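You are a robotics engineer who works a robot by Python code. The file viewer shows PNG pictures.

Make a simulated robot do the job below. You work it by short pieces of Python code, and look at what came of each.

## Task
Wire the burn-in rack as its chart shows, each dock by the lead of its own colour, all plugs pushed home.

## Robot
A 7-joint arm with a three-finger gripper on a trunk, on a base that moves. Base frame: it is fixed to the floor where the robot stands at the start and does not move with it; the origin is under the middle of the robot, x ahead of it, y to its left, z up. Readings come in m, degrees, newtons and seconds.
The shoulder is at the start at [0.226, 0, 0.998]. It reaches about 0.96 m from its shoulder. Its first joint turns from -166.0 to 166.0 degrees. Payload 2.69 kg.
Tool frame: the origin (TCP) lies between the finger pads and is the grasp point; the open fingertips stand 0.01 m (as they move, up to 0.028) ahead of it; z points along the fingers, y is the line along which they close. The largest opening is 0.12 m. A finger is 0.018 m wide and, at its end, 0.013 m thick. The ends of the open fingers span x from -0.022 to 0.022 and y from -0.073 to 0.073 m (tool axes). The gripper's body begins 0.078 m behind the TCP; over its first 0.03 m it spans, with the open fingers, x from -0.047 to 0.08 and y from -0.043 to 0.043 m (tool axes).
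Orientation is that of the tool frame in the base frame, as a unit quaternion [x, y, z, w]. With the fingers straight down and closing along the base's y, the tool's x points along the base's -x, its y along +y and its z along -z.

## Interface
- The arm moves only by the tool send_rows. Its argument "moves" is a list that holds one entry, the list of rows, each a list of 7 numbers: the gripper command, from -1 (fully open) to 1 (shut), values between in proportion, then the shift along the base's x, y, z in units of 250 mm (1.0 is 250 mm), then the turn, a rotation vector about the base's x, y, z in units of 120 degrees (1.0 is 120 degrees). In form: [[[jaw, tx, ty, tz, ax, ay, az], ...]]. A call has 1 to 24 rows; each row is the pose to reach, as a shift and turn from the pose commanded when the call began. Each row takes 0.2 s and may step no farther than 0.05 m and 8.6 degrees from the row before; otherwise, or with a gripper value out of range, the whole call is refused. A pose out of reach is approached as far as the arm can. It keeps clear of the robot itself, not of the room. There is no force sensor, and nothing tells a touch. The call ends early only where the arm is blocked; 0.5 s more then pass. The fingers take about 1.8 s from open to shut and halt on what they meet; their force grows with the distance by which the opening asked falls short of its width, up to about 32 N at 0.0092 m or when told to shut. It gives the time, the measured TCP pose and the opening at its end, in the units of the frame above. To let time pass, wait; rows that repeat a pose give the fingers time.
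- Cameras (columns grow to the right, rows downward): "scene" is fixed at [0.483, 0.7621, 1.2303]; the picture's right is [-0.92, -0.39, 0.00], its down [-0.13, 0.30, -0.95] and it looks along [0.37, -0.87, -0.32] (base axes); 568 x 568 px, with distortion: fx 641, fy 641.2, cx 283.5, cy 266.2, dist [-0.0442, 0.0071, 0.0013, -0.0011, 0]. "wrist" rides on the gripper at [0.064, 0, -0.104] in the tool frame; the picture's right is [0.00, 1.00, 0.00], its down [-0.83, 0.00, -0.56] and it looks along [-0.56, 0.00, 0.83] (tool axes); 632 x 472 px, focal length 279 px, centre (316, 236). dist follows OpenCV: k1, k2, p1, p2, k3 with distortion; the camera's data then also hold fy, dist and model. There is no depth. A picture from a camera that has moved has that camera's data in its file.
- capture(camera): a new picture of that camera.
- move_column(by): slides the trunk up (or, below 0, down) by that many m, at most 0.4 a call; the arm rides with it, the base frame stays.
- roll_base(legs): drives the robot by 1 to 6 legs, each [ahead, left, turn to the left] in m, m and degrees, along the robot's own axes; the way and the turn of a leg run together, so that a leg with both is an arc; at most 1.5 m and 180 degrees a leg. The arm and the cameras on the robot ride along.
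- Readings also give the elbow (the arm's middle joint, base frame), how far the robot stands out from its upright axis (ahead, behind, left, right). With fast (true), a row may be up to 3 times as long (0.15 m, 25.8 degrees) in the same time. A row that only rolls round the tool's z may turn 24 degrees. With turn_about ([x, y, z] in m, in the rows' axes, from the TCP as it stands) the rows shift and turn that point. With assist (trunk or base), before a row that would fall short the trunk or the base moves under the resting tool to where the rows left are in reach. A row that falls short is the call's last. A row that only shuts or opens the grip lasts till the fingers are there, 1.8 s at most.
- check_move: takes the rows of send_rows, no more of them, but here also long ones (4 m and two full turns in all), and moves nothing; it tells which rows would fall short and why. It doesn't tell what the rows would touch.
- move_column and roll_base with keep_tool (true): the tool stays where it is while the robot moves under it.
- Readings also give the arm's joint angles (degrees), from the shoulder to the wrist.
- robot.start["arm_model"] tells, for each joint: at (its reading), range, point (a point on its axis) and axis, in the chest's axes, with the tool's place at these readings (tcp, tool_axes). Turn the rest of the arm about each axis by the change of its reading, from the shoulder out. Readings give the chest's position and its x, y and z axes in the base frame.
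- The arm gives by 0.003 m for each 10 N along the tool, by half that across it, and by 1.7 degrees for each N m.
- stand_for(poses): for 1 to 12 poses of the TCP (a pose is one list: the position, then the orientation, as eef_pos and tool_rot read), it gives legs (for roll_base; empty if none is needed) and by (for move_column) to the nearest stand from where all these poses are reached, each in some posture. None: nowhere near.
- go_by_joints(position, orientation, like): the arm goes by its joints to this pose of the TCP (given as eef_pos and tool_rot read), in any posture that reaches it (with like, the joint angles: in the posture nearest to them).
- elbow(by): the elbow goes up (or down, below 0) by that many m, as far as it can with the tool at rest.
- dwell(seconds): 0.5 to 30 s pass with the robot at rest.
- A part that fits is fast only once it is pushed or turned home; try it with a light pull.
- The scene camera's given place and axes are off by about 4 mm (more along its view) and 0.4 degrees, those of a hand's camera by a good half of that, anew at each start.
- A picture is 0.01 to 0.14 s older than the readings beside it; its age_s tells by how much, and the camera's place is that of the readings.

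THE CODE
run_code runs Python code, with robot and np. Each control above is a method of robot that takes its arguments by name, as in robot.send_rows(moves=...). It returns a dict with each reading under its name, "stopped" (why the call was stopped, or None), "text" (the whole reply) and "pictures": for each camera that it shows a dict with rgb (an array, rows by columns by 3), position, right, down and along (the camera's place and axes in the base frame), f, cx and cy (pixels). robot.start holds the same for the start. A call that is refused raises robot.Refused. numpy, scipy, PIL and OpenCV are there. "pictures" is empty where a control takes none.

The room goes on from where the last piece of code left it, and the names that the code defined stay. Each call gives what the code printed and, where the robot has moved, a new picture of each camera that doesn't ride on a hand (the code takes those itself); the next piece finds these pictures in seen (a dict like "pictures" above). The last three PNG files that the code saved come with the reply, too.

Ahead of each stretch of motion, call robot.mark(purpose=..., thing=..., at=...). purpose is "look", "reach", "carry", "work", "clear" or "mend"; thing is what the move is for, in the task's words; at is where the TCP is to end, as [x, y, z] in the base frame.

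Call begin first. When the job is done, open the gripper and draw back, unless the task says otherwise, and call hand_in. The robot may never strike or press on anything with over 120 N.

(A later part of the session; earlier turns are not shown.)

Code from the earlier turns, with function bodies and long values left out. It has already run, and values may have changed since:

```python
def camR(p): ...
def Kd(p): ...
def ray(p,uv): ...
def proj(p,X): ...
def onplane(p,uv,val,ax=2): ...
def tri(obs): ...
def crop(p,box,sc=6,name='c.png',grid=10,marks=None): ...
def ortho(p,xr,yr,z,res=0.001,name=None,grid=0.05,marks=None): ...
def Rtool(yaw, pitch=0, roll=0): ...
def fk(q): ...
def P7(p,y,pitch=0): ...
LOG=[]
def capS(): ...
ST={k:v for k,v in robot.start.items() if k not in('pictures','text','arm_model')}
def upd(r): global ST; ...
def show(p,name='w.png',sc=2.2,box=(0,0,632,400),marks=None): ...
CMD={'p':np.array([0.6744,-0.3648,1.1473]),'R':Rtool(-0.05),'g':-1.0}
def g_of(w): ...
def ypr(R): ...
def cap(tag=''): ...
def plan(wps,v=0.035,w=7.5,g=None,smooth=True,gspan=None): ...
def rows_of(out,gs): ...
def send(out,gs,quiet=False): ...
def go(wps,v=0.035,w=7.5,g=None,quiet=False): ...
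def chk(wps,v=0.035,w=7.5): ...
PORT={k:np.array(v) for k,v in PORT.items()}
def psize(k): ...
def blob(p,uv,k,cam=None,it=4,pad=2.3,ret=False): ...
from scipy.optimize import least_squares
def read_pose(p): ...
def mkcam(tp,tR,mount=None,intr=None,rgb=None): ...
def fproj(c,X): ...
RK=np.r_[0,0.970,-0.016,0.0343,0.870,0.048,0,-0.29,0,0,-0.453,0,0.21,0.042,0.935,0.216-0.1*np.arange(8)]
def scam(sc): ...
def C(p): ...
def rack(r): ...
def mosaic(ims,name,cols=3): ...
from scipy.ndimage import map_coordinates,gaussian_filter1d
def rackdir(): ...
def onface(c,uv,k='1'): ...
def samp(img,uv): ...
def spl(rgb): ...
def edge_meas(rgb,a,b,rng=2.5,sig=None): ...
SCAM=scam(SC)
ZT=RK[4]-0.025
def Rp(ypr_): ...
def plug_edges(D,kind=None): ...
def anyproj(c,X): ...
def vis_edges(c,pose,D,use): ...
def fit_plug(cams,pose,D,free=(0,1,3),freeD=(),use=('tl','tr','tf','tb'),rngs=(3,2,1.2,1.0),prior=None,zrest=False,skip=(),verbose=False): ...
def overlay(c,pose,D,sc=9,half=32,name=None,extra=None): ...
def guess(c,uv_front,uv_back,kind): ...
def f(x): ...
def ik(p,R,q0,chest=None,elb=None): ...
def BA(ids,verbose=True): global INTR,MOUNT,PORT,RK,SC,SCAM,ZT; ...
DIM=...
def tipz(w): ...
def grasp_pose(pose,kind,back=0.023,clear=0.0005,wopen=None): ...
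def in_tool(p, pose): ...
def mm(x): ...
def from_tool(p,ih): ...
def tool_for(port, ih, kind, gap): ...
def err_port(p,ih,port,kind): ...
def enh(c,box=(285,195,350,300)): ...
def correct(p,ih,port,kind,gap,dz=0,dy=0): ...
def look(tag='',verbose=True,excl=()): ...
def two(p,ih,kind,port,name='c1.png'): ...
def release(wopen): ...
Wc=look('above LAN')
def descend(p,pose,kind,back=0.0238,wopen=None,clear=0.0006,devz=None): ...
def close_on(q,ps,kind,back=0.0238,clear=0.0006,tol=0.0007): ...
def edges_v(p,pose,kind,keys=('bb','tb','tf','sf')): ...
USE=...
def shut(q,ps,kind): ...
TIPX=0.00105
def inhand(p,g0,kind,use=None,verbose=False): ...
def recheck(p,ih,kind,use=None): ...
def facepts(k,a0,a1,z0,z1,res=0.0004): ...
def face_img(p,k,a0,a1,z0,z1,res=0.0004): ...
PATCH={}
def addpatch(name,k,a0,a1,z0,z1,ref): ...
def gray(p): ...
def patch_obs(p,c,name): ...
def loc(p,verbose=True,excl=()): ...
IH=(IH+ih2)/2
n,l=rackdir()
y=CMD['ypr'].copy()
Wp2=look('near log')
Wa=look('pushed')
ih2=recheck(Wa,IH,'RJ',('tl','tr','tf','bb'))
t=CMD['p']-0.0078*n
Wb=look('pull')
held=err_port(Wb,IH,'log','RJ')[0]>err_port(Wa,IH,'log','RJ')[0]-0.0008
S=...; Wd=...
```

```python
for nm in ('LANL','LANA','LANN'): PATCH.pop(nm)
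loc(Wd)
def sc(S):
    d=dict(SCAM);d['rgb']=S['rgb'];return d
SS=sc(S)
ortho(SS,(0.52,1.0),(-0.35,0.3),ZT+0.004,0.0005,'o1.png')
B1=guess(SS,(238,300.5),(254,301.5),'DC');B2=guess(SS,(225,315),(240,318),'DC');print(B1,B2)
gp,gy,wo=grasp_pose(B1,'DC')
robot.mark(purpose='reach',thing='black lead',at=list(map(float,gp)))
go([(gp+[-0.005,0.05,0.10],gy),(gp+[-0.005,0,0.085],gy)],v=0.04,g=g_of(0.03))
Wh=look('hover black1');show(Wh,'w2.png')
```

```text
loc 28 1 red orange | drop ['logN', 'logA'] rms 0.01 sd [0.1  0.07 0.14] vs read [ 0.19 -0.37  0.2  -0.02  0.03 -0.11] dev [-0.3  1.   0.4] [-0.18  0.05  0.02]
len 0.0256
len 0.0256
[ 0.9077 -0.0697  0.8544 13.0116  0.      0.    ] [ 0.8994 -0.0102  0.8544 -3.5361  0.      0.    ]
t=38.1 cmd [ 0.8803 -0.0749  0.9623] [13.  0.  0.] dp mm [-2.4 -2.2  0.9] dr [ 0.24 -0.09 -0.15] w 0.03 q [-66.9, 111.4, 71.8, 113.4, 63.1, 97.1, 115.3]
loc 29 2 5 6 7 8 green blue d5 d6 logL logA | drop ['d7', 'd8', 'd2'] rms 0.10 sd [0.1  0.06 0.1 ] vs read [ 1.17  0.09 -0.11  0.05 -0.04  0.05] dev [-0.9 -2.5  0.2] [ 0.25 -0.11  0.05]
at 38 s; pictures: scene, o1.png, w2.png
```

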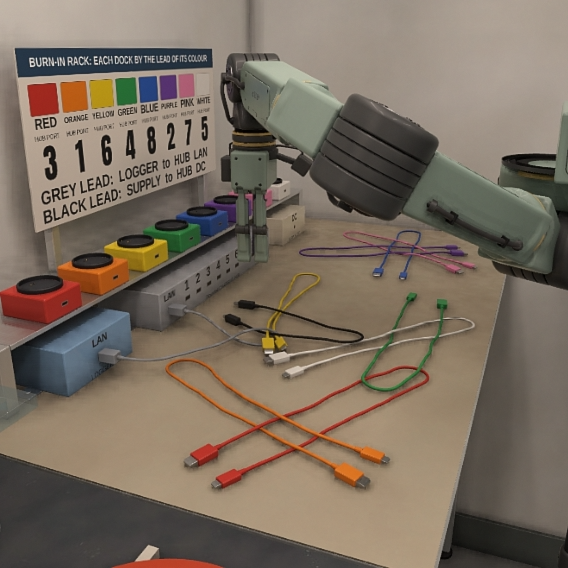

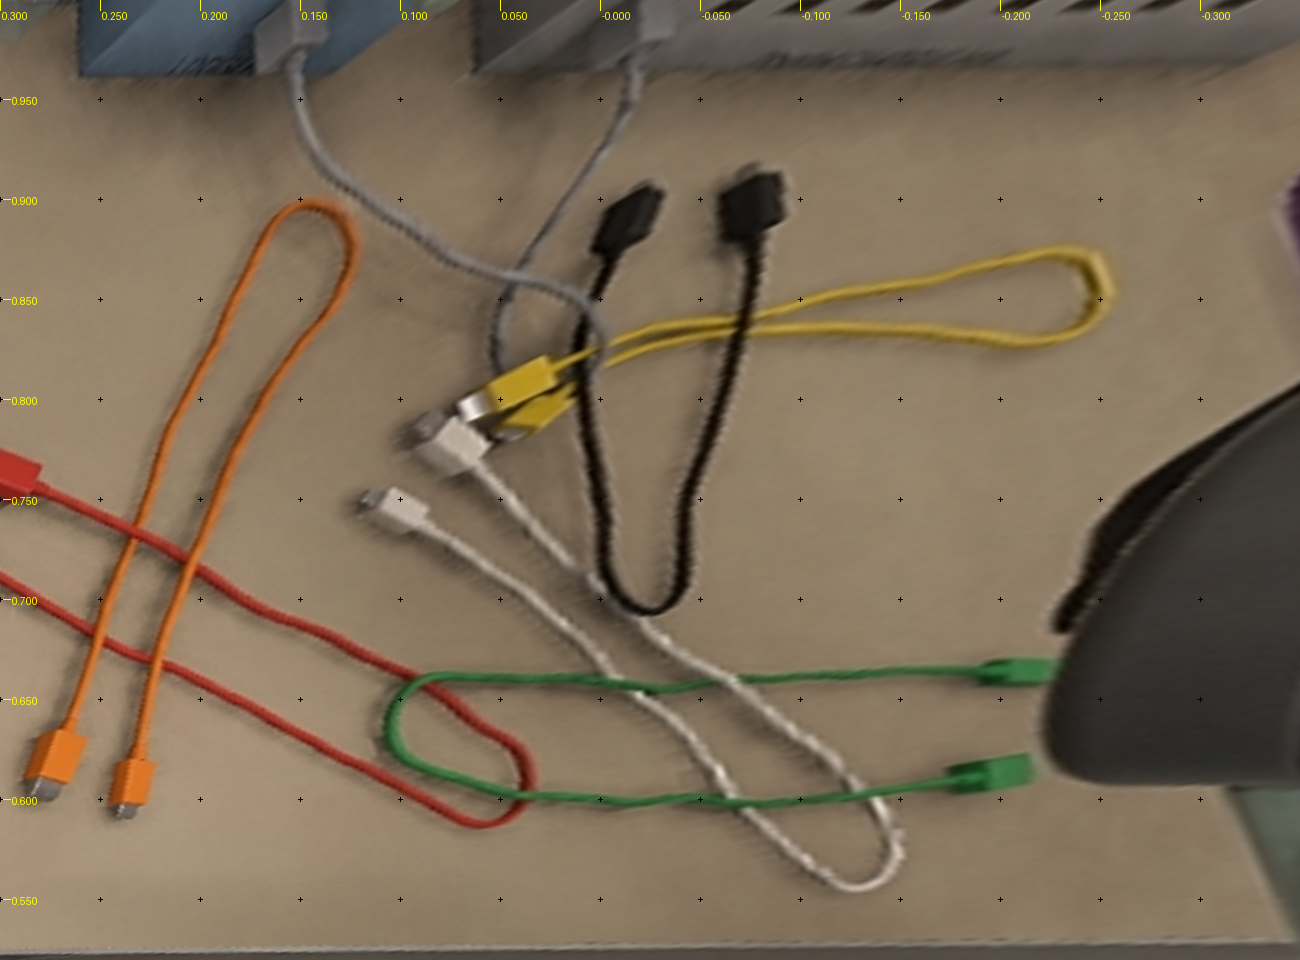

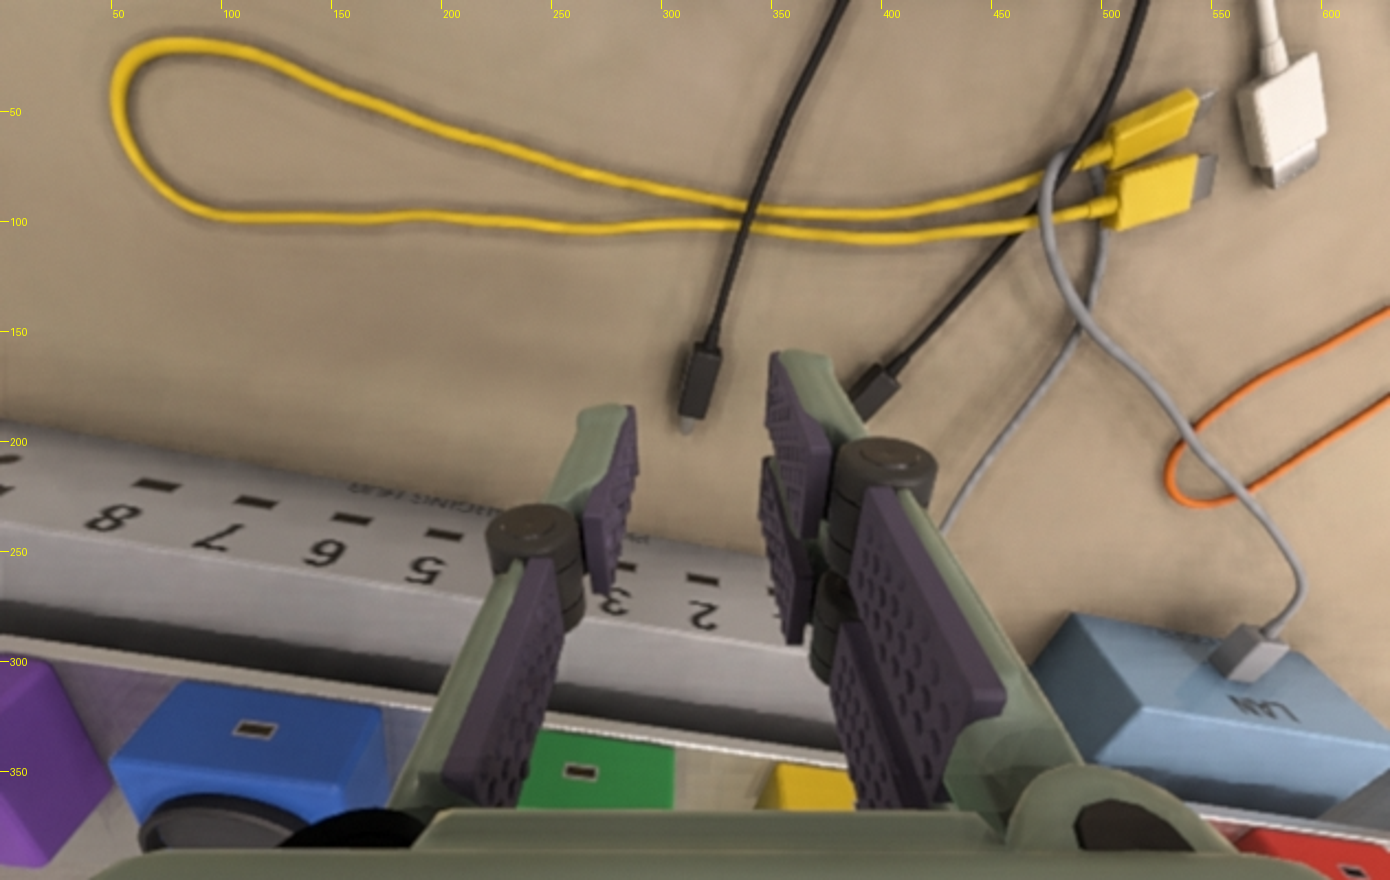

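```python
PALL=dict(PATCH)
def locp(p,v=False): return loc(p,v,excl=tuple(PATCH))
ids=[2,3,4,6,8,16,17,22,23,28,29]
for i in ids: locp(LOG[i])
n,l=rackdir()
for nm in PATCH:
    obs=[]
    for i in ids:
        r=patch_obs(LOG[i],C(LOG[i]),nm)
        if r and r[2]>0.9: obs.append((i,r))
    if len(obs)>2:
        X,e=tri([(C(LOG[i]),r[1]) for i,r in obs]); d=X-obs[0][1][0]
        print(nm,mm(np.r_[d@n,d@l,d[2]]),[(i,(r[1]-fproj(C(LOG[i]),r[0])).round(2).tolist()) for i,r in obs])
B1,_,e=fit_plug([C(Wh)],guess(C(Wh),(313.5,189),(320.5,160.5),'DC'),DIM['DC'],zrest=True,use=('tl','tr','tf','bb'),verbose=True);print(B1,e)
mosaic([overlay(enh(C(Wh),(295,145,340,200)),B1,DIM['DC'],11,32),crop(Wh,(455,30,565,130),7,None)],'c1.png',2)
```

```text
d1 [ 0.34  0.36 -0.41] [(3, [0.0, 0.0]), (8, [1.13, -0.12]), (23, [0.46, -0.07])]
d2 [ 0.34 -0.22 -0.31] [(3, [-0.61, 0.12]), (6, [0.0, 0.0]), (8, [0.16, -0.01]), (16, [-0.06, 0.14]), (17, [-0.82, 0.11]), (29, [-0.42, 0.03])]
d3 [ 0.31 -0.33 -0.29] [(4, [-1.18, -0.1]), (6, [0.0, 0.0]), (8, [0.06, 0.07]), (16, [-0.13, 0.14]), (17, [-0.95, 0.06]), (23, [-0.27, -0.0])]
d5 [ 0.3  -0.25 -0.23] [(16, [0.1, 0.28]), (23, [0.0, 0.0]), (29, [-0.17, 0.01])]
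d6 [ 0.36 -0.13 -0.19] [(2, [-0.17, 0.16]), (3, [-0.21, 0.17]), (4, [0.0, 0.0]), (23, [0.18, 0.17]), (29, [0.02, 0.18])]
d7 [ 0.53 -0.02 -0.59] [(2, [-0.04, 0.05]), (3, [0.15, -0.12]), (17, [0.0, 0.0]), (29, [0.63, 0.07])]
d8 [ 0.49 -0.09 -0.53] [(2, [0.0, -0.02]), (17, [0.0, 0.0]), (29, [0.64, 0.1])]
logL [ 0.01 -0.05  0.12] [(16, [-0.08, 0.18]), (23, [0.0, 0.0]), (29, [0.17, 0.18])]
logA [ 0.43  0.49 -0.43] [(16, [-0.17, 0.03]), (23, [0.0, 0.0]), (28, [0.68, 0.3])]
logN [ 0.4   0.49 -0.43] [(6, [-0.15, -0.13]), (8, [-0.14, -0.02]), (16, [-0.12, 0.1]), (23, [0.0, 0.0]), (28, [0.75, 0.19])]
logport [-0.09 -0.13  0.14] [(6, [0.13, 0.06]), (8, [0.07, 0.05]), (16, [-0.04, -0.0]), (23, [0.0, 0.0])]
len 0.024
   [(0, 'tl', -0.05), (0, 'tl', -0.04), (0, 'tr', 0.05), (0, 'tr', 0.04), (0, 'tf', -0.33), (0, 'bb', 0.25)]
[ 0.907  -0.0735  0.8544 -1.5874  0.      0.    ] 0.1715772314233164
at 38 s; pictures: c1.png
```

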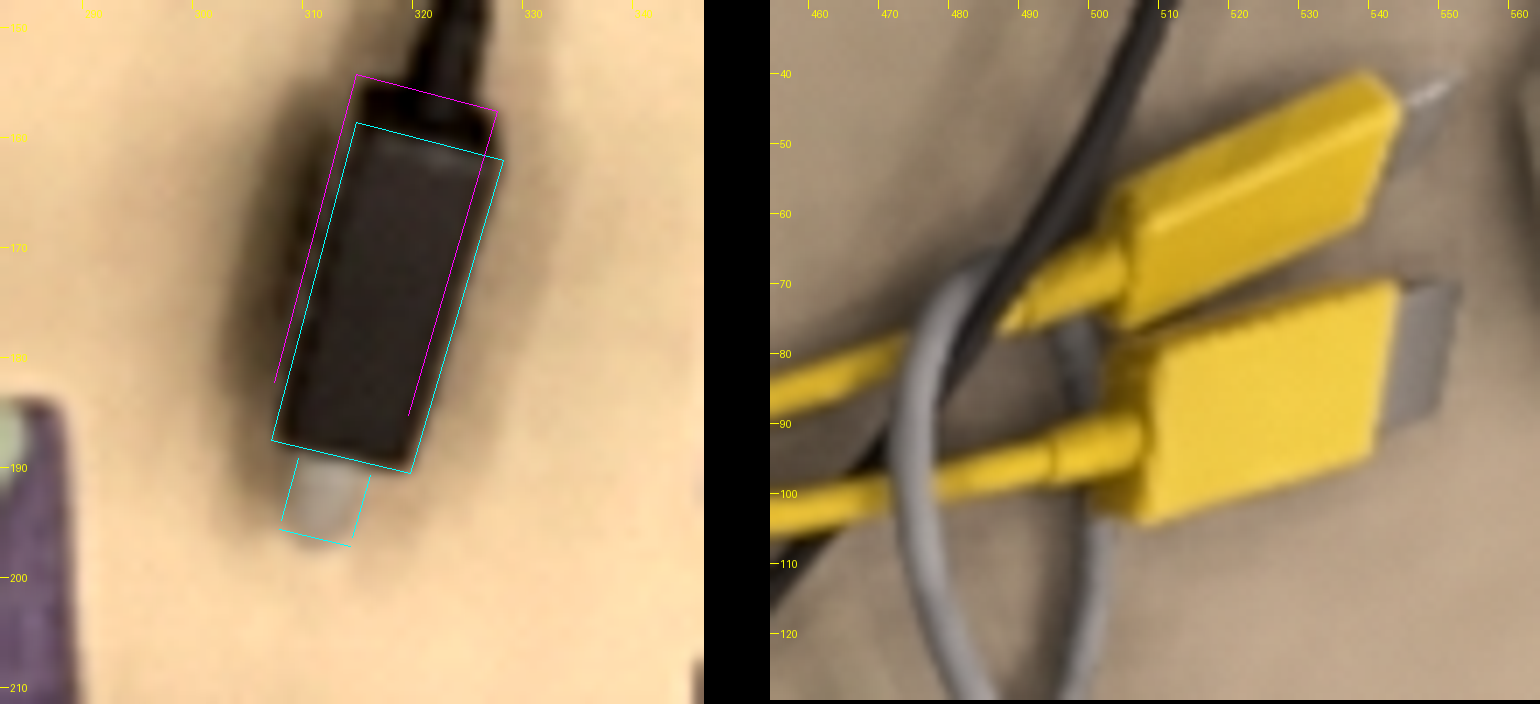

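```python
LBL=0.00036
def patch_obs(p,c,name):
    P=PATCH[name]; X=facepts(P['k'],*P['box'],res=0.0006).reshape(-1,3)+rackdir()[0]*P.get('off',0 if 'port' in name else LBL); ref=LOG[P['ref']]
    u0=fproj(C(ref),X); u=fproj(c,X); ctr=X.mean(0)
    if np.dot(ctr-c['position'],c['along'])<0.03 or c['position'][0]>ctr[0]-0.02: return None
    if u[:,0].min()<3 or u[:,0].max()>628 or u[:,1].max()>366 or u[:,1].min()<3: return None
    T=map_coordinates(gray(ref),[u0[:,1],u0[:,0]],order=3,prefilter=False); G=gray(p)
    B=np.c_[np.ones(len(X)),(X-ctr)[:,1:]*100]; Q=np.linalg.qr(B)[0]
    T=T-Q@(Q.T@T); T/=np.linalg.norm(T)
    def res(d):
        I=map_coordinates(G,[u[:,1]+d[1],u[:,0]+d[0]],order=3,prefilter=False,mode='nearest'); I=I-Q@(Q.T@I); return I/(np.linalg.norm(I)+1e-9)-T
    best=min(((np.sum(res((a,b))**2),(a,b)) for a in range(-3,4) for b in range(-3,4)))
    s=least_squares(res,np.array(best[1],float))
    return ctr,fproj(c,ctr)+s.x,1-s.cost
addpatch('LANL','LAN',0.005,0.016,0.013,0.028,28);addpatch('LANA','LAN',-0.005,0.006,0.013,0.028,28);addpatch('LANN','LAN',-0.016,-0.004,0.013,0.028,28)
loc(Wh)
BACK=0.0240
def zcontact(w): return ZT+tipz(w)+TIPX
def descend(p,pose,kind,wopen=None,back=None,dy=0):
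    back=back or BACK; wo=wopen or DIM[kind][1]+0.010
    h=np.radians(pose[3]); gp=np.r_[pose[:2]-back*np.array([np.cos(h),np.sin(h)])+dy*np.array([-np.sin(h),np.cos(h)]),zcontact(wo)+0.004]
    gy=CMD['ypr'][0]+((pose[3]-CMD['ypr'][0]+180)%360-180)
    t=gp-p['dev']
    go([(t+[0,0,0.022],gy),(t+[0,0,0.005],gy),(t,gy)],g=g_of(wo),v=0.03)
    q=look('at plug')
    ps,_,e=fit_plug([C(q)],pose,DIM[kind],zrest=True,use=USE[kind],rngs=(4,2,1.2,1),verbose=True)
    it=in_tool(q,ps); print('plug in tool',mm(it),'e %.2f'%e,'above contact %.1f mm'%((q['tp'][2]-zcontact(ST['gripper_width']))*1000))
    return q,ps
def grip(q,ps,kind,back=None,press=0.0012,lat=True):
    back=back or BACK
    it=in_tool(q,ps); h=np.radians(CMD['ypr'][0]); f=np.array([np.cos(h),np.sin(h),0]); s_=np.array([-f[1],f[0],0])
    ex=it[0]-back; d=np.zeros(3)
    if abs(ex)>0.0005: d+=f*(ex+np.sign(ex)*0.0004)
    ey=it[1]-0.012*np.radians(it[3])
    if lat and abs(ey)>0.0008: d+=s_*ey
    dz=q['tp'][2]-zcontact(DIM[kind][1])+press
    yy=CMD['ypr']+[it[3] if abs(it[3])>2 else 0,0,0]
    a=np.r_[CMD['p']+d-[0,0,0.0008],yy]; b=np.r_[CMD['p']+d-[0,0,dz],yy]
    rows=[a,b,b,b] if np.linalg.norm(d)>0.0012 else [b,b,b]
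    send(np.array(rows),np.array([CMD['g']]*(len(rows)-1)+[1.0]))
    p=look('closed')
    it2=it.copy();it2[0]=back;it2[1]=0;it2[3]=0
    g0=from_tool(p,it2); g0[2]=ZT+DIM[kind][2]/2; g0[4:]=0
    if not p['nobs']>=3:
        p['tp']=p['tp'].copy(); print('reading tip gap %.2f'%((p['tp'][2]-zcontact(ST['gripper_width']))*1000)); p['tp'][2]=zcontact(ST['gripper_width'])
    ph,_,e=fit_plug([C(p)],g0,DIM[kind],zrest=True,use=USE[kind],rngs=(4,2,1.2,1),verbose=True)
    ih=in_tool(p,ph); print('in hand',mm(ih),'e %.2f'%e,'width',ST['gripper_width'],'tip gap %.2f'%((p['tp'][2]-zcontact(ST['gripper_width']))*1000))
    mosaic([overlay(enh(C(q)),ps,DIM[kind],8,42),overlay(enh(C(p)),ph,DIM[kind],8,42)],'g.png',2)
    return p,ih
q,ps=descend(Wh,B1,'DC')
Wg,IH=grip(q,ps,'DC')
```

```text
loc 29 2 5 6 7 8 green blue d2 d5 d6 d7 d8 logL | drop [] rms 0.11 sd [0.09 0.06 0.1 ] vs read [ 1.21  0.14 -0.14  0.02 -0.03  0.04] dev [-0.9 -2.5  0.2] [ 0.22 -0.11  0.03]
t=39.3 cmd [ 0.884  -0.0704  0.8816] [-1.6  0.   0. ] dp mm [-2.7 -0.3  0.7] dr [ 0.11 -0.12 -0.02] w 0.0207 q [-66.9, 103.3, 78.8, 118.7, 73.0, 93.3, 128.1]
loc 30 2 3 6 7 8 | drop ['5'] rms 0.03 sd [0.13 0.07 0.17] vs read [ 0.26 -0.27 -0.25  0.05  0.01 -0.05] dev [-1.7 -0.4 -0.2] [ 0.13 -0.11  0.06]
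   [(0, 'tl', 0.04), (0, 'tl', -0.43), (0, 'tr', -0.06), (0, 'tr', 0.42), (0, 'tf', 0.06), (0, 'bb', -0.29)]
plug in tool [ 24.68  -2.23 -27.06  -2.28  -0.1   -0.14] e 0.28 above contact 3.6 mm
t=40.6 cmd [ 0.885  -0.0722  0.876 ] [-3.9  0.   0. ] dp mm [-1.4 -1.   1.5] dr [ 0.11 -0.    0.08] w 0.0112 q [-66.4, 102.8, 79.2, 118.6, 73.6, 93.1, 129.9]
loc 31 3 6 7 8 | drop [] rms 0.02 sd [0.17 0.07 0.18] vs read [-0.   -0.14  0.15 -0.03 -0.01 -0.02] dev [-1.  -1.   1.2] [ 0.04 -0.06  0.16]
   [(0, 'tl', -0.54), (0, 'tl', 0.31), (0, 'tr', 0.42), (0, 'tr', -0.3), (0, 'tf', -0.0)]
in hand [ 22.86  -0.96 -22.88  -2.86  -0.06  -0.05] e 0.36 width 0.0112 tip gap 0.17
at 41 s; pictures: scene, g.png
```

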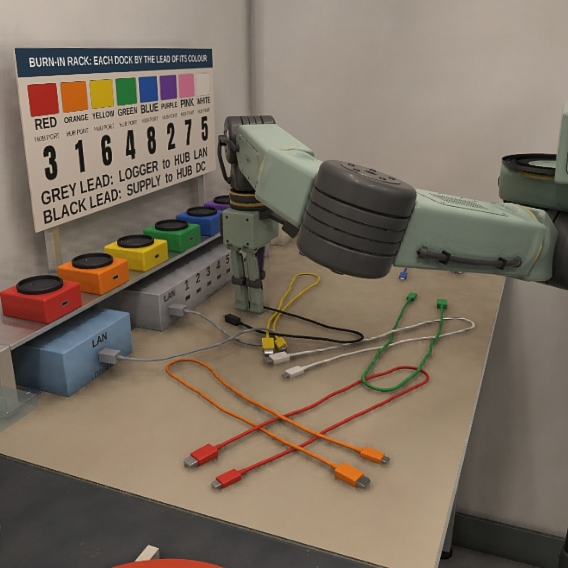

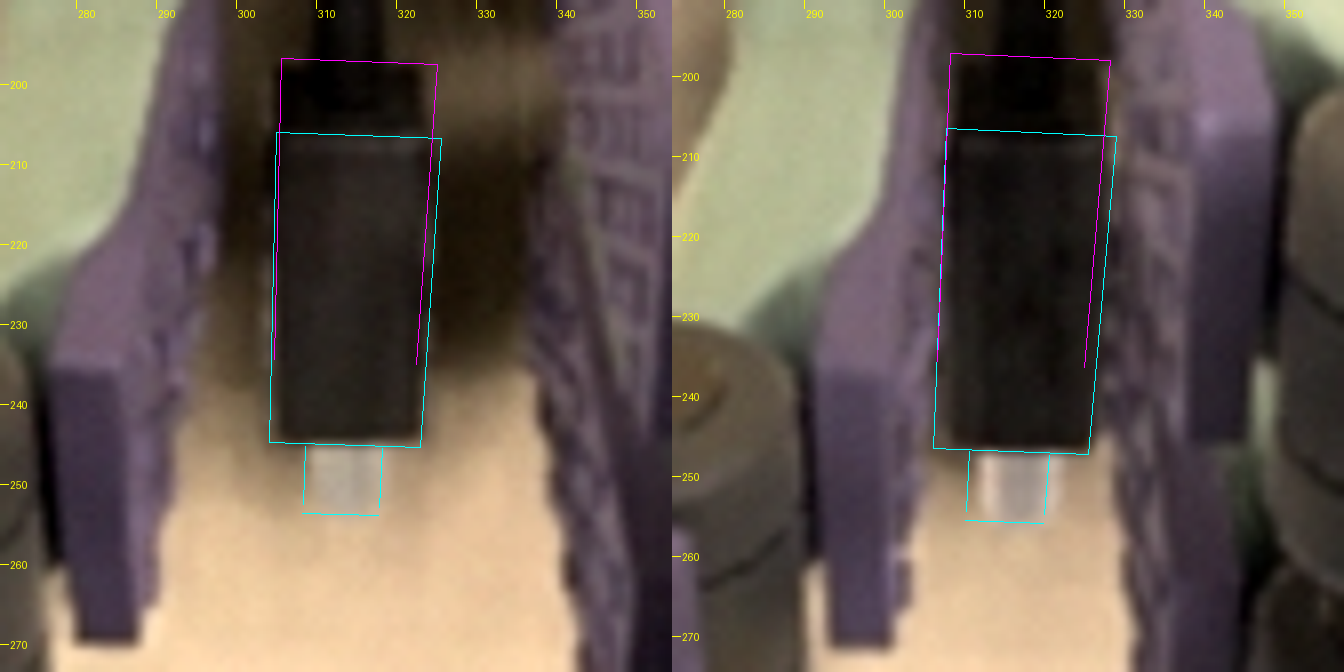

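```python
def shell_center(p,ih,kind,verbose=True):
    c=C(p);w_=from_tool(p,ih);R=Rp(w_[3:]);D=DIM[kind];hs=0 if kind=='DC' else D[5]/2
    xs=np.linspace(0.42,0.75,7)*D[3]; ys=np.arange(-D[4]/2-0.003,D[4]/2+0.003,0.00005)
    X=np.stack(np.broadcast_arrays(xs[:,None],ys[None,:],hs),-1)@R.T+w_[:3]
    pr=samp(spl(p['rgb']),fproj(c,X)).mean(0); g=np.linalg.norm(gaussian_filter1d(pr,4,axis=0,order=1,mode='nearest'),axis=1)*20
    best=None
    for wd in np.arange(D[4]-0.0007,D[4]+0.0004,0.00005):
        cs=np.arange(-0.0015,0.0015,0.00005); sc_=np.sqrt(np.interp(cs-wd/2,ys,g)*np.interp(cs+wd/2,ys,g))
        if best is None or sc_.max()>best[0]: best=(sc_.max(),cs[sc_.argmax()],wd)
    xm=xs.mean(); ytool=ih[1]+xm*np.radians(ih[3])+best[1]
    if verbose: print('shell centre y %.2f mm at x %.1f, width %.2f, strength %.0f'%(ytool*1000,(ih[0]+xm)*1000,best[2]*1000,best[0]))
    return ih[0]+xm,ytool
def refine_ih(p,ih,kind,fitx=True):
    ih=ih.copy(); ih[1]=-0.0002; ih[3]=-0.6
    xs,ys=shell_center(p,ih,kind)
    yaw=(ys-0.0)/(xs-0.007); ih[3]=np.degrees(yaw); ih[1]=yaw*(ih[0]-0.007)
    if fitx:
        w_,_,e=fit_plug([C(p)],from_tool(p,ih),DIM[kind],free=(0,1),use=('tf',),rngs=(2,1.2),prior=(from_tool(p,ih),np.array([.01]*3+[1]*3)))
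        ih[0]=in_tool(p,w_)[0]
    print('ih',mm(ih)); return ih
for i,k,x in ((5,'RJ',0.0226),(22,'RJ',0.0244)): refine_ih(LOG[i],np.array([x,0,-0.0229,0,0,0]),k)
IH=refine_ih(Wg,IH,'DC');IH[2]-=0.0002;IH[0]+=0.00013
tp,ty=tool_for('sup',IH,'DC',0.007)
robot.mark(purpose='carry',thing='black lead',at=list(map(float,tp)))
p0=CMD['p'].copy();y=CMD['ypr'].copy()
go([(p0+[-0.002,-0.005,0.022],y),(p0+[0.0,-0.04,0.04],0),(np.array([0.895,-0.33,0.915]),0)],v=0.03)
Wm=look('mid black');show(Wm)
S=capS();crop(S,(150,230,450,400),4.5,'c1.png',20)
```

```text
shell centre y -0.47 mm at x 29.0, width 11.40, strength 26
ih [ 22.74  -0.33 -22.9   -1.22   0.     0.  ]
shell centre y -0.92 mm at x 30.8, width 11.70, strength 27
ih [ 24.39  -0.67 -22.9   -2.21   0.     0.  ]
shell centre y -0.20 mm at x 27.5, width 5.70, strength 42
ih [ 22.89  -0.15 -22.88  -0.56  -0.06  -0.05]
t=43.4 cmd [ 0.895 -0.33   0.915] [0. 0. 0.] dp mm [ 0.6 -1.2  0.2] dr [ 0.11 -0.11 -0.23] w 0.0112 q [-27.2, 109.4, 82.2, 103.6, 69.4, 92.8, 101.9]
loc 32 4 5 6 7 sup d5 d6 d7 supD | drop [] rms 0.12 sd [0.06 0.08 0.11] vs read [-0.64  0.8   0.46  0.02  0.    0.04] dev [ 0.4 -0.1  0.8] [ 0.1  -0.17 -0.06]
at 43 s; pictures: scene, w.png, c1.png
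```

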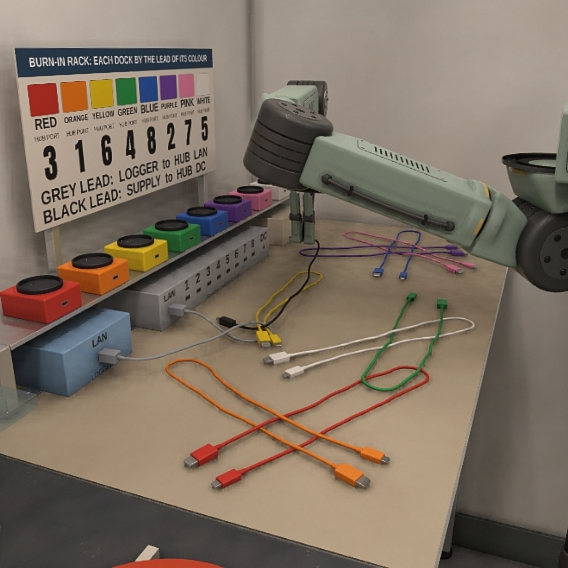

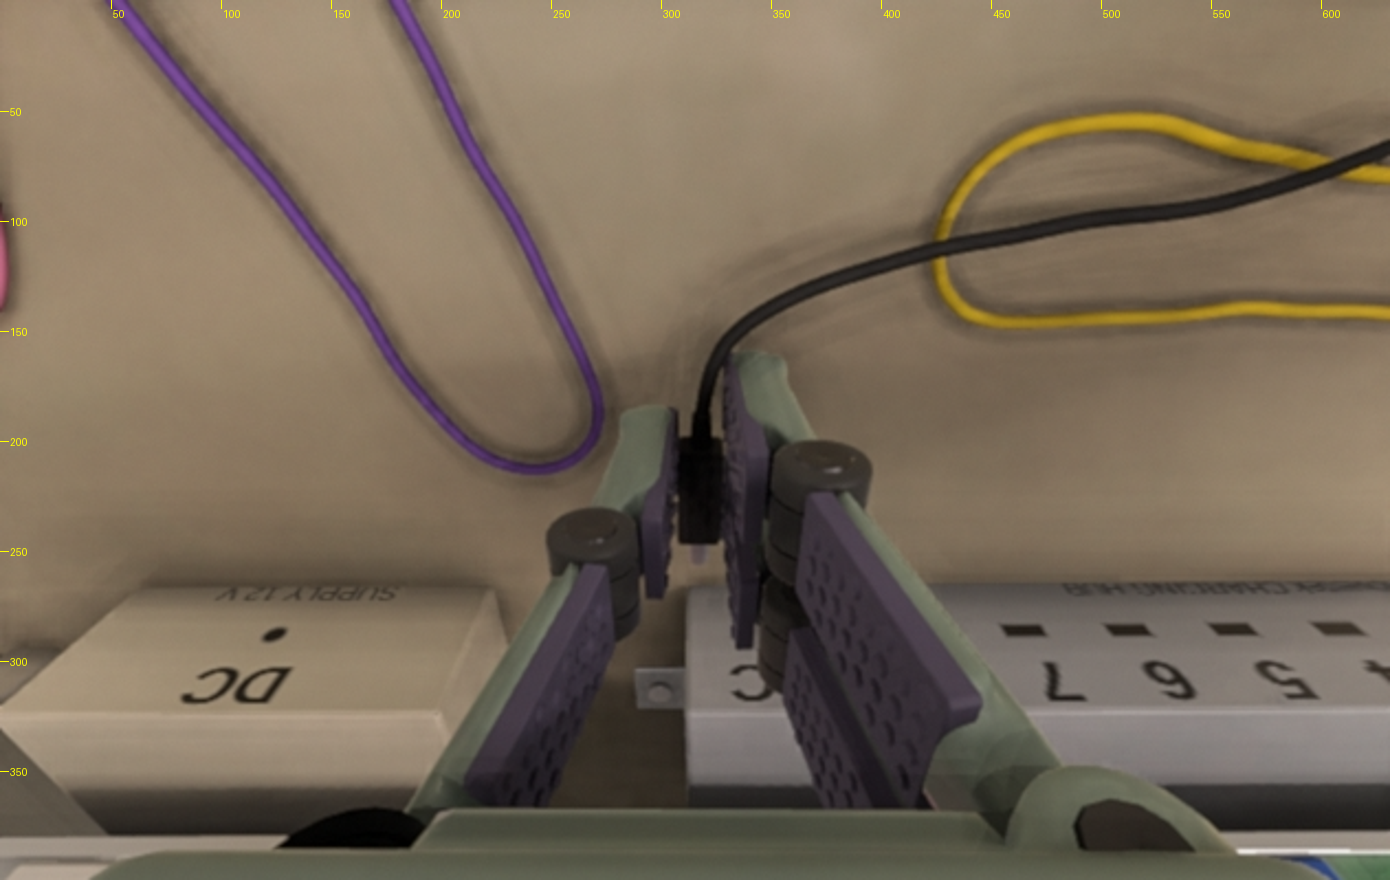

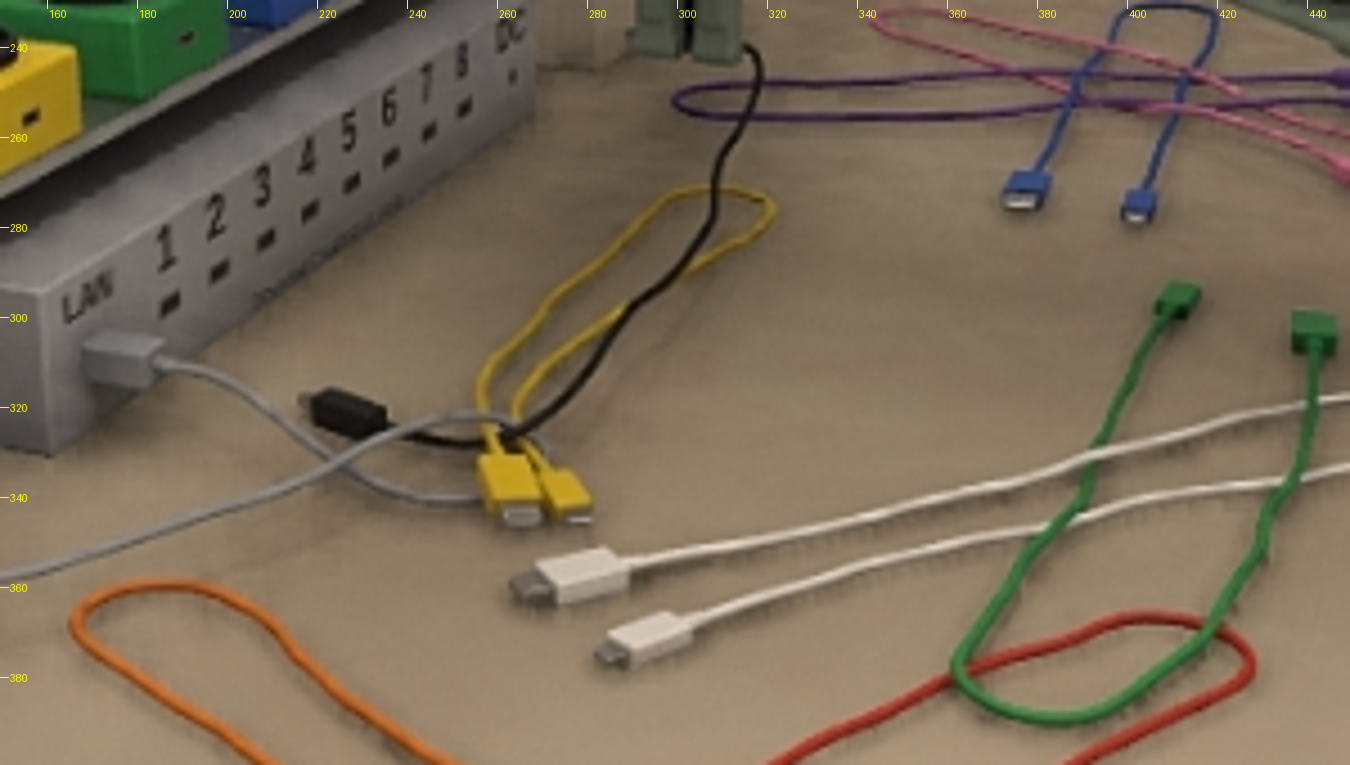

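```python
for k in ('supD','supC'): PATCH[k]['ref']=Wm['idx']
go([(np.array([0.905,-0.41,0.905]),ty[0])],v=0.02)
Wm2=look('mid black2')
S=capS();crop(S,(150,250,370,380),6,'c1.png',20)
```

```text
t=45.0 cmd [ 0.905 -0.41   0.905] [1.1 0.  0. ] dp mm [-1.7  1.5 -0.1] dr [ 0.   -0.11  0.05] w 0.0112 q [-14.2, 108.7, 86.5, 93.6, 71.2, 92.1, 98.4]
loc 33 7 8 DC d8 DCD DCC supC | drop [] rms 0.11 sd [0.08 0.08 0.13] vs read [ 0.72 -0.94 -0.33 -0.01  0.09  0.03] dev [-0.4  0.2 -0.1] [-0.02 -0.03  0.21]
at 45 s; pictures: scene, c1.png
```

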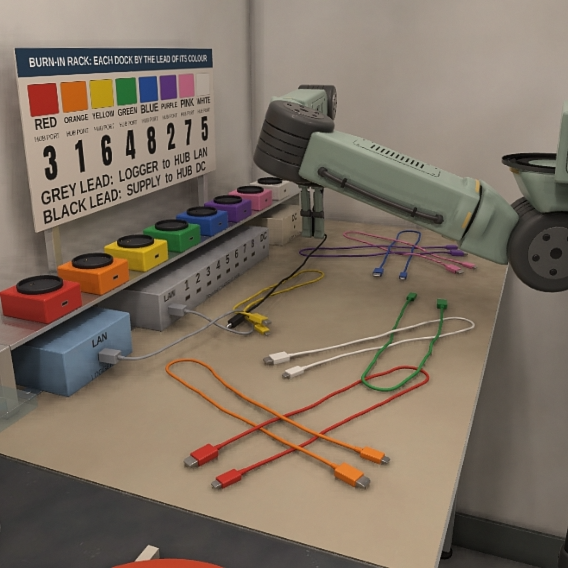

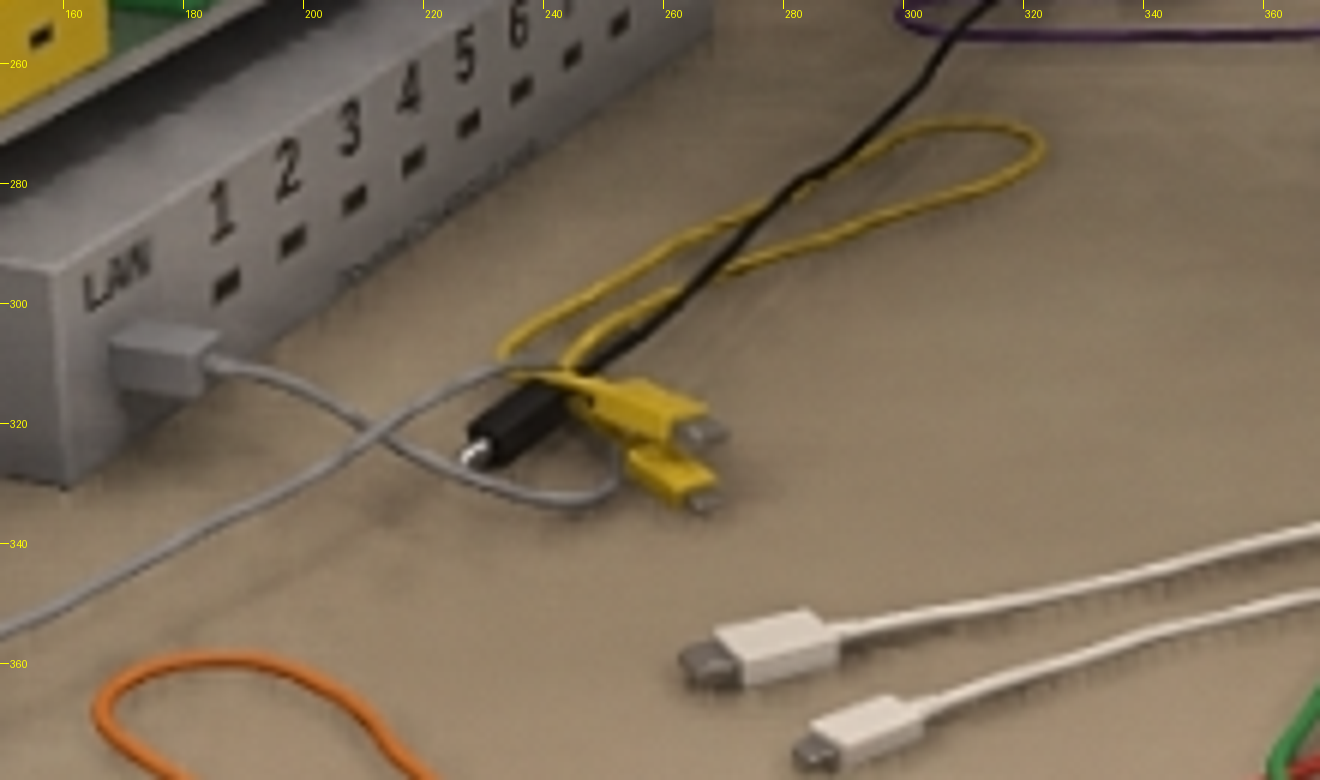

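```python
go([(np.array([0.915,-0.44,0.90]),ty[0])],v=0.012)
Wm3=look('mid black3');refine_ih(Wm3,IH,'DC')
S=capS();crop(S,(150,250,370,380),6,'c1.png',20)
```

```text
t=46.0 cmd [ 0.915 -0.44   0.9  ] [1.1 0.  0. ] dp mm [-1.2 -0.1  0.1] dr [ 0.12 -0.11 -0.06] w 0.0112 q [-8.7, 107.9, 88.3, 87.5, 72.1, 92.5, 99.4]
loc 34 8 DC DCD DCC | drop [] rms 0.11 sd [0.31 0.21 0.26] vs read [ 0.87  0.51  0.04  0.06  0.04 -0.03] dev [-0.5 -0.   0.3] [ 0.13 -0.05  0.08]
shell centre y -0.30 mm at x 27.7, width 5.70, strength 53
ih [ 23.04  -0.23 -23.08  -0.83  -0.06  -0.05]
at 46 s; pictures: scene, c1.png
```

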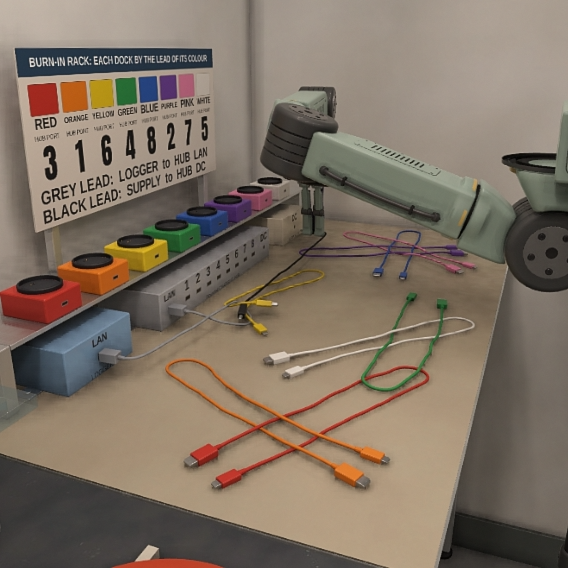

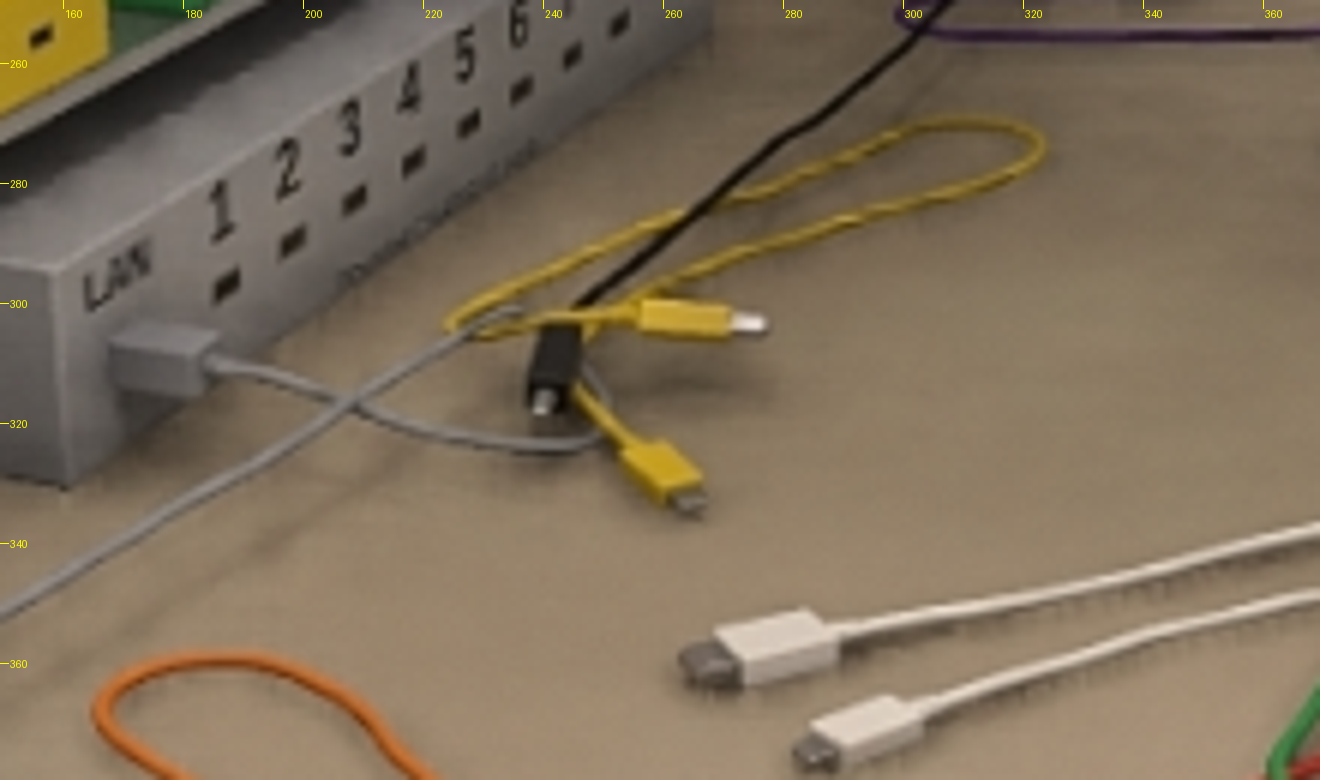

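```python
t=tp-Wm3['dev']*[0,1,1]
go([(t+[-0.008,0.002,0.001],ty),(t,ty),(t,ty)],v=0.008)
Wp=look('pre sup');ih2=refine_ih(Wp,IH,'DC');print(mm(err_port(Wp,ih2,'sup','DC')))
S=capS();crop(S,(150,250,370,380),6,'c1.png',20);show(Wp)
```

```text
t=47.6 cmd [ 0.9349 -0.4695  0.8969] [1.1 0.1 0.1] dp mm [-0.9  0.1  0.8] dr [0.06 0.17 0.05] w 0.0112 q [-2.8, 107.0, 90.0, 78.7, 73.3, 93.3, 102.3]
loc 35 DC supC | drop [] rms 0.02 sd [0.2  0.08 0.21] vs read [ 0.13 -0.08  0.1  -0.07  0.    0.07] dev [-0.1 -0.4  1. ] [-0.05  0.11  0.24]
shell centre y -0.90 mm at x 27.7, width 4.80, strength 32
ih [ 23.05  -0.7  -23.08  -2.49  -0.06  -0.05]
[-7.13 -1.06  0.63 -1.69 -0.11 -0.05]
at 48 s; pictures: scene, c1.png, w.png
```

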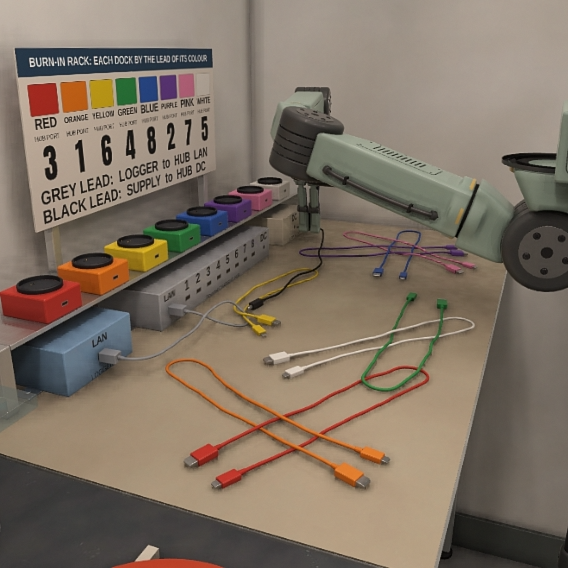

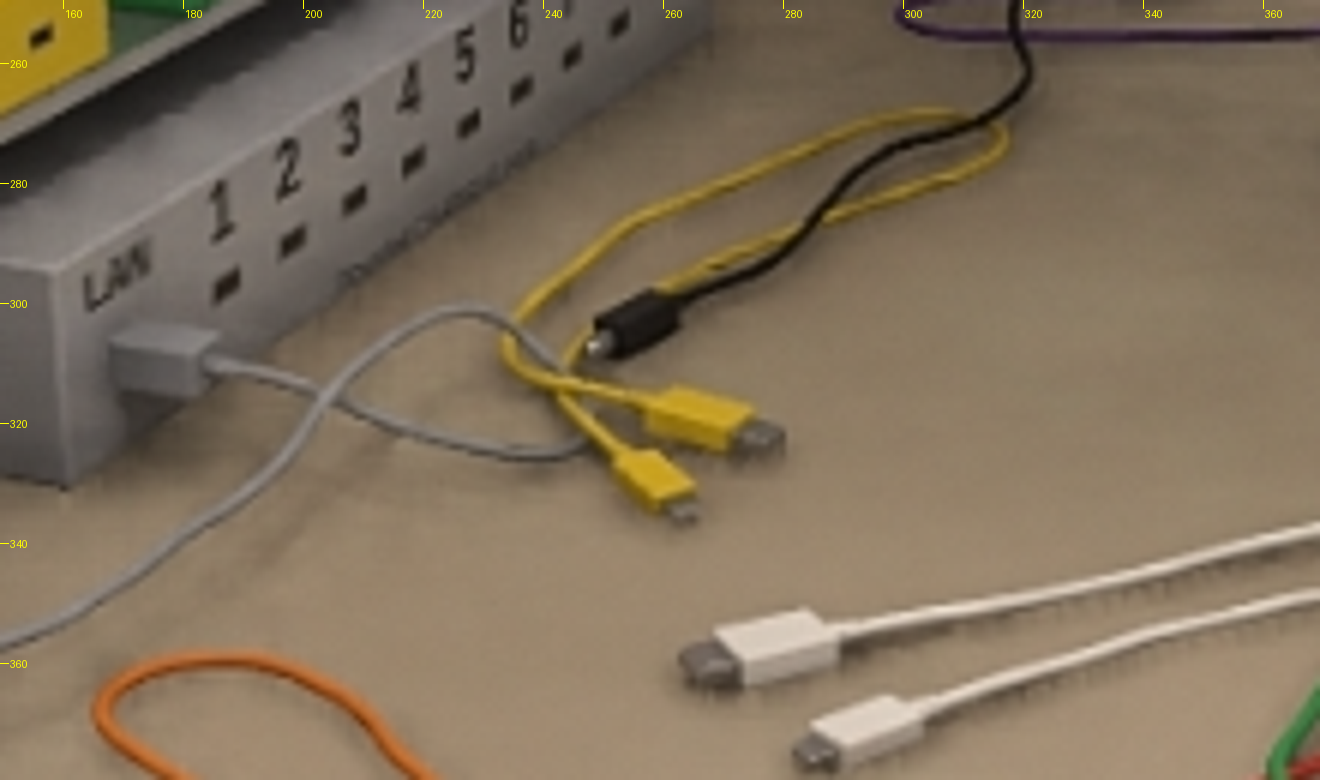

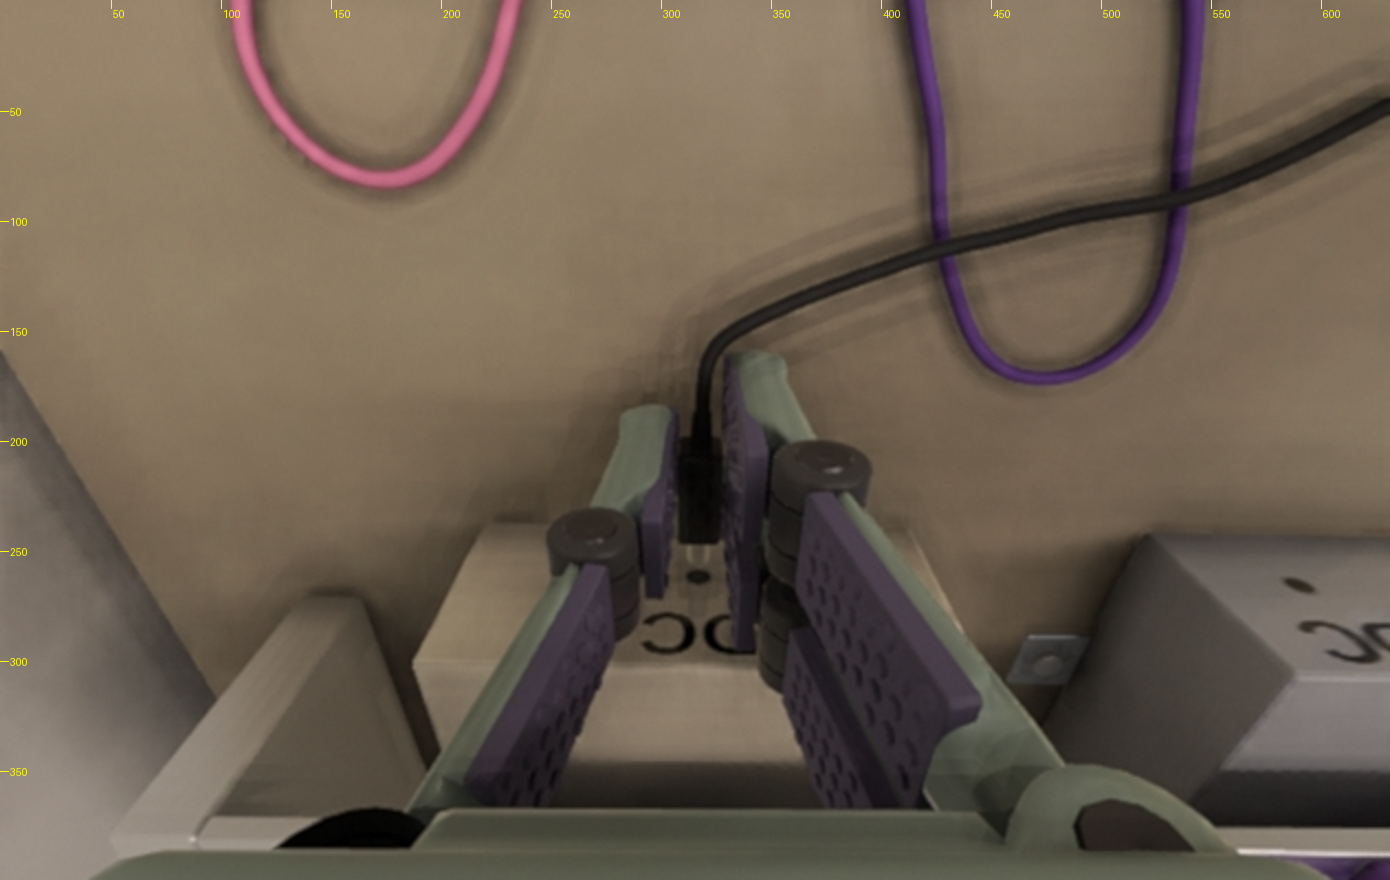

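```python
print(mm(err_port(Wp,IH,'sup','DC')))
two(Wp,IH,'DC','sup')
```

```text
[-7.16 -0.25  0.63  0.24 -0.11 -0.05]
at 48 s; pictures: c1.png
```

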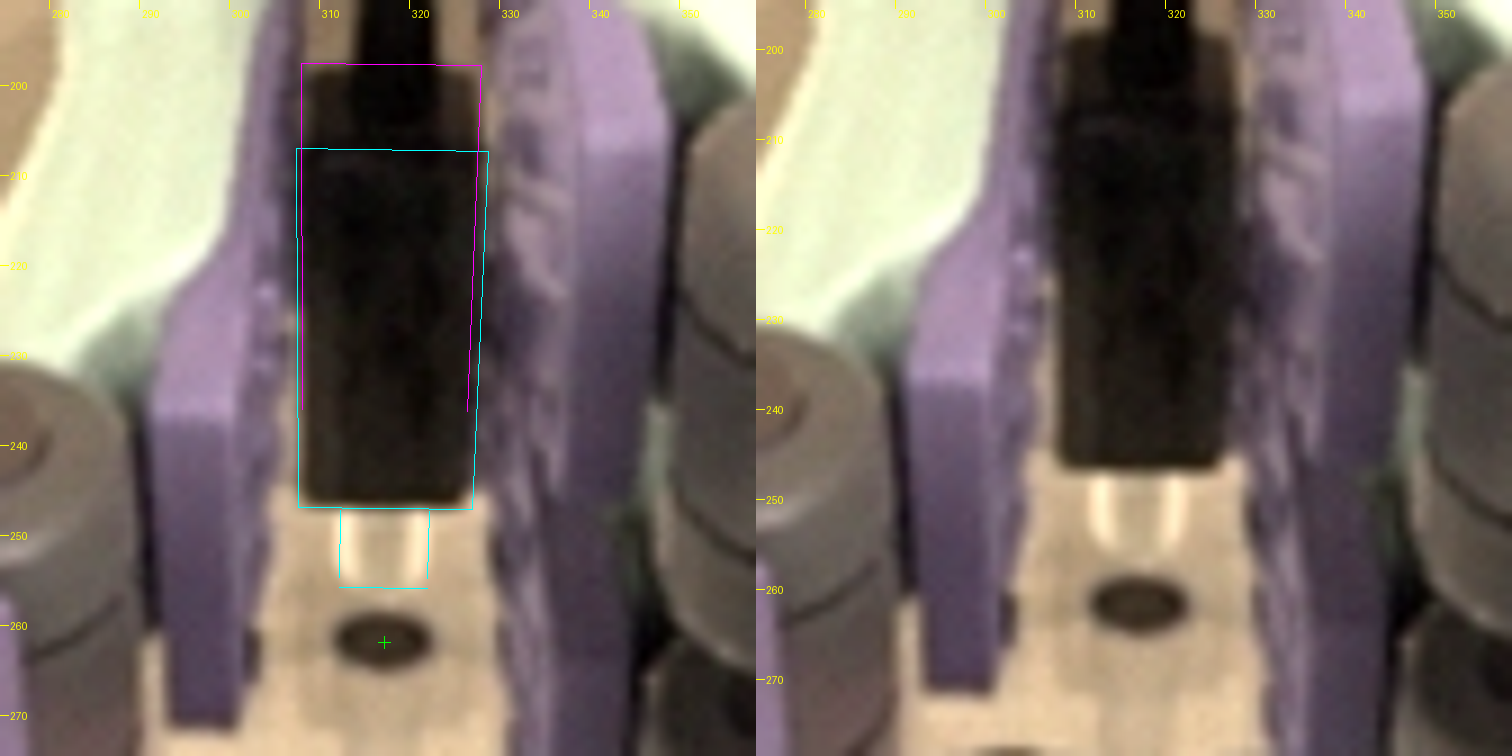

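```python
def near(p,ih,port,kind,gap=0.0015,zdrift=0.0004,verbose=True):
    n,l=rackdir(); e=err_port(p,ih,port,kind); y=CMD['ypr'].copy()
    if abs(e[3])>0.8: 
        y[0]-=e[3]; e[1]-=np.radians(e[3])*(ih[0]+DIM[kind][3])
    side=-l*e[1]-np.array([0,0,e[2]+zdrift]); fw=n*(-e[0]-gap); t=CMD['p']+side
    go([(t+fw*0.3,y),(t+fw*0.7,y),(t+fw,y),(t+fw,y)],quiet=not verbose)
    q=look('near '+port); print('err',mm(err_port(q,ih,port,kind))); return q
Wn=near(Wp,IH,'sup','DC');two(Wn,IH,'DC','sup')
```

```text
t=48.7 cmd [ 0.9406 -0.4691  0.8959] [1.1 0.1 0.1] dp mm [-1.2  0.1  1.4] dr [-0.05  0.06  0.05] w 0.0112 q [-2.7, 106.8, 90.2, 77.9, 73.5, 93.2, 103.1]
loc 36 DC | drop [] rms 0.00 sd [0.31 0.39 0.34] vs read [ 0.07  0.1   0.18  0.02 -0.   -0.01] dev [-0.4  0.5  0.9] [-0.05 -0.    0.19]
err [-1.78  0.84 -0.42  0.19 -0.   -0.05]
at 49 s; pictures: scene, c1.png
```

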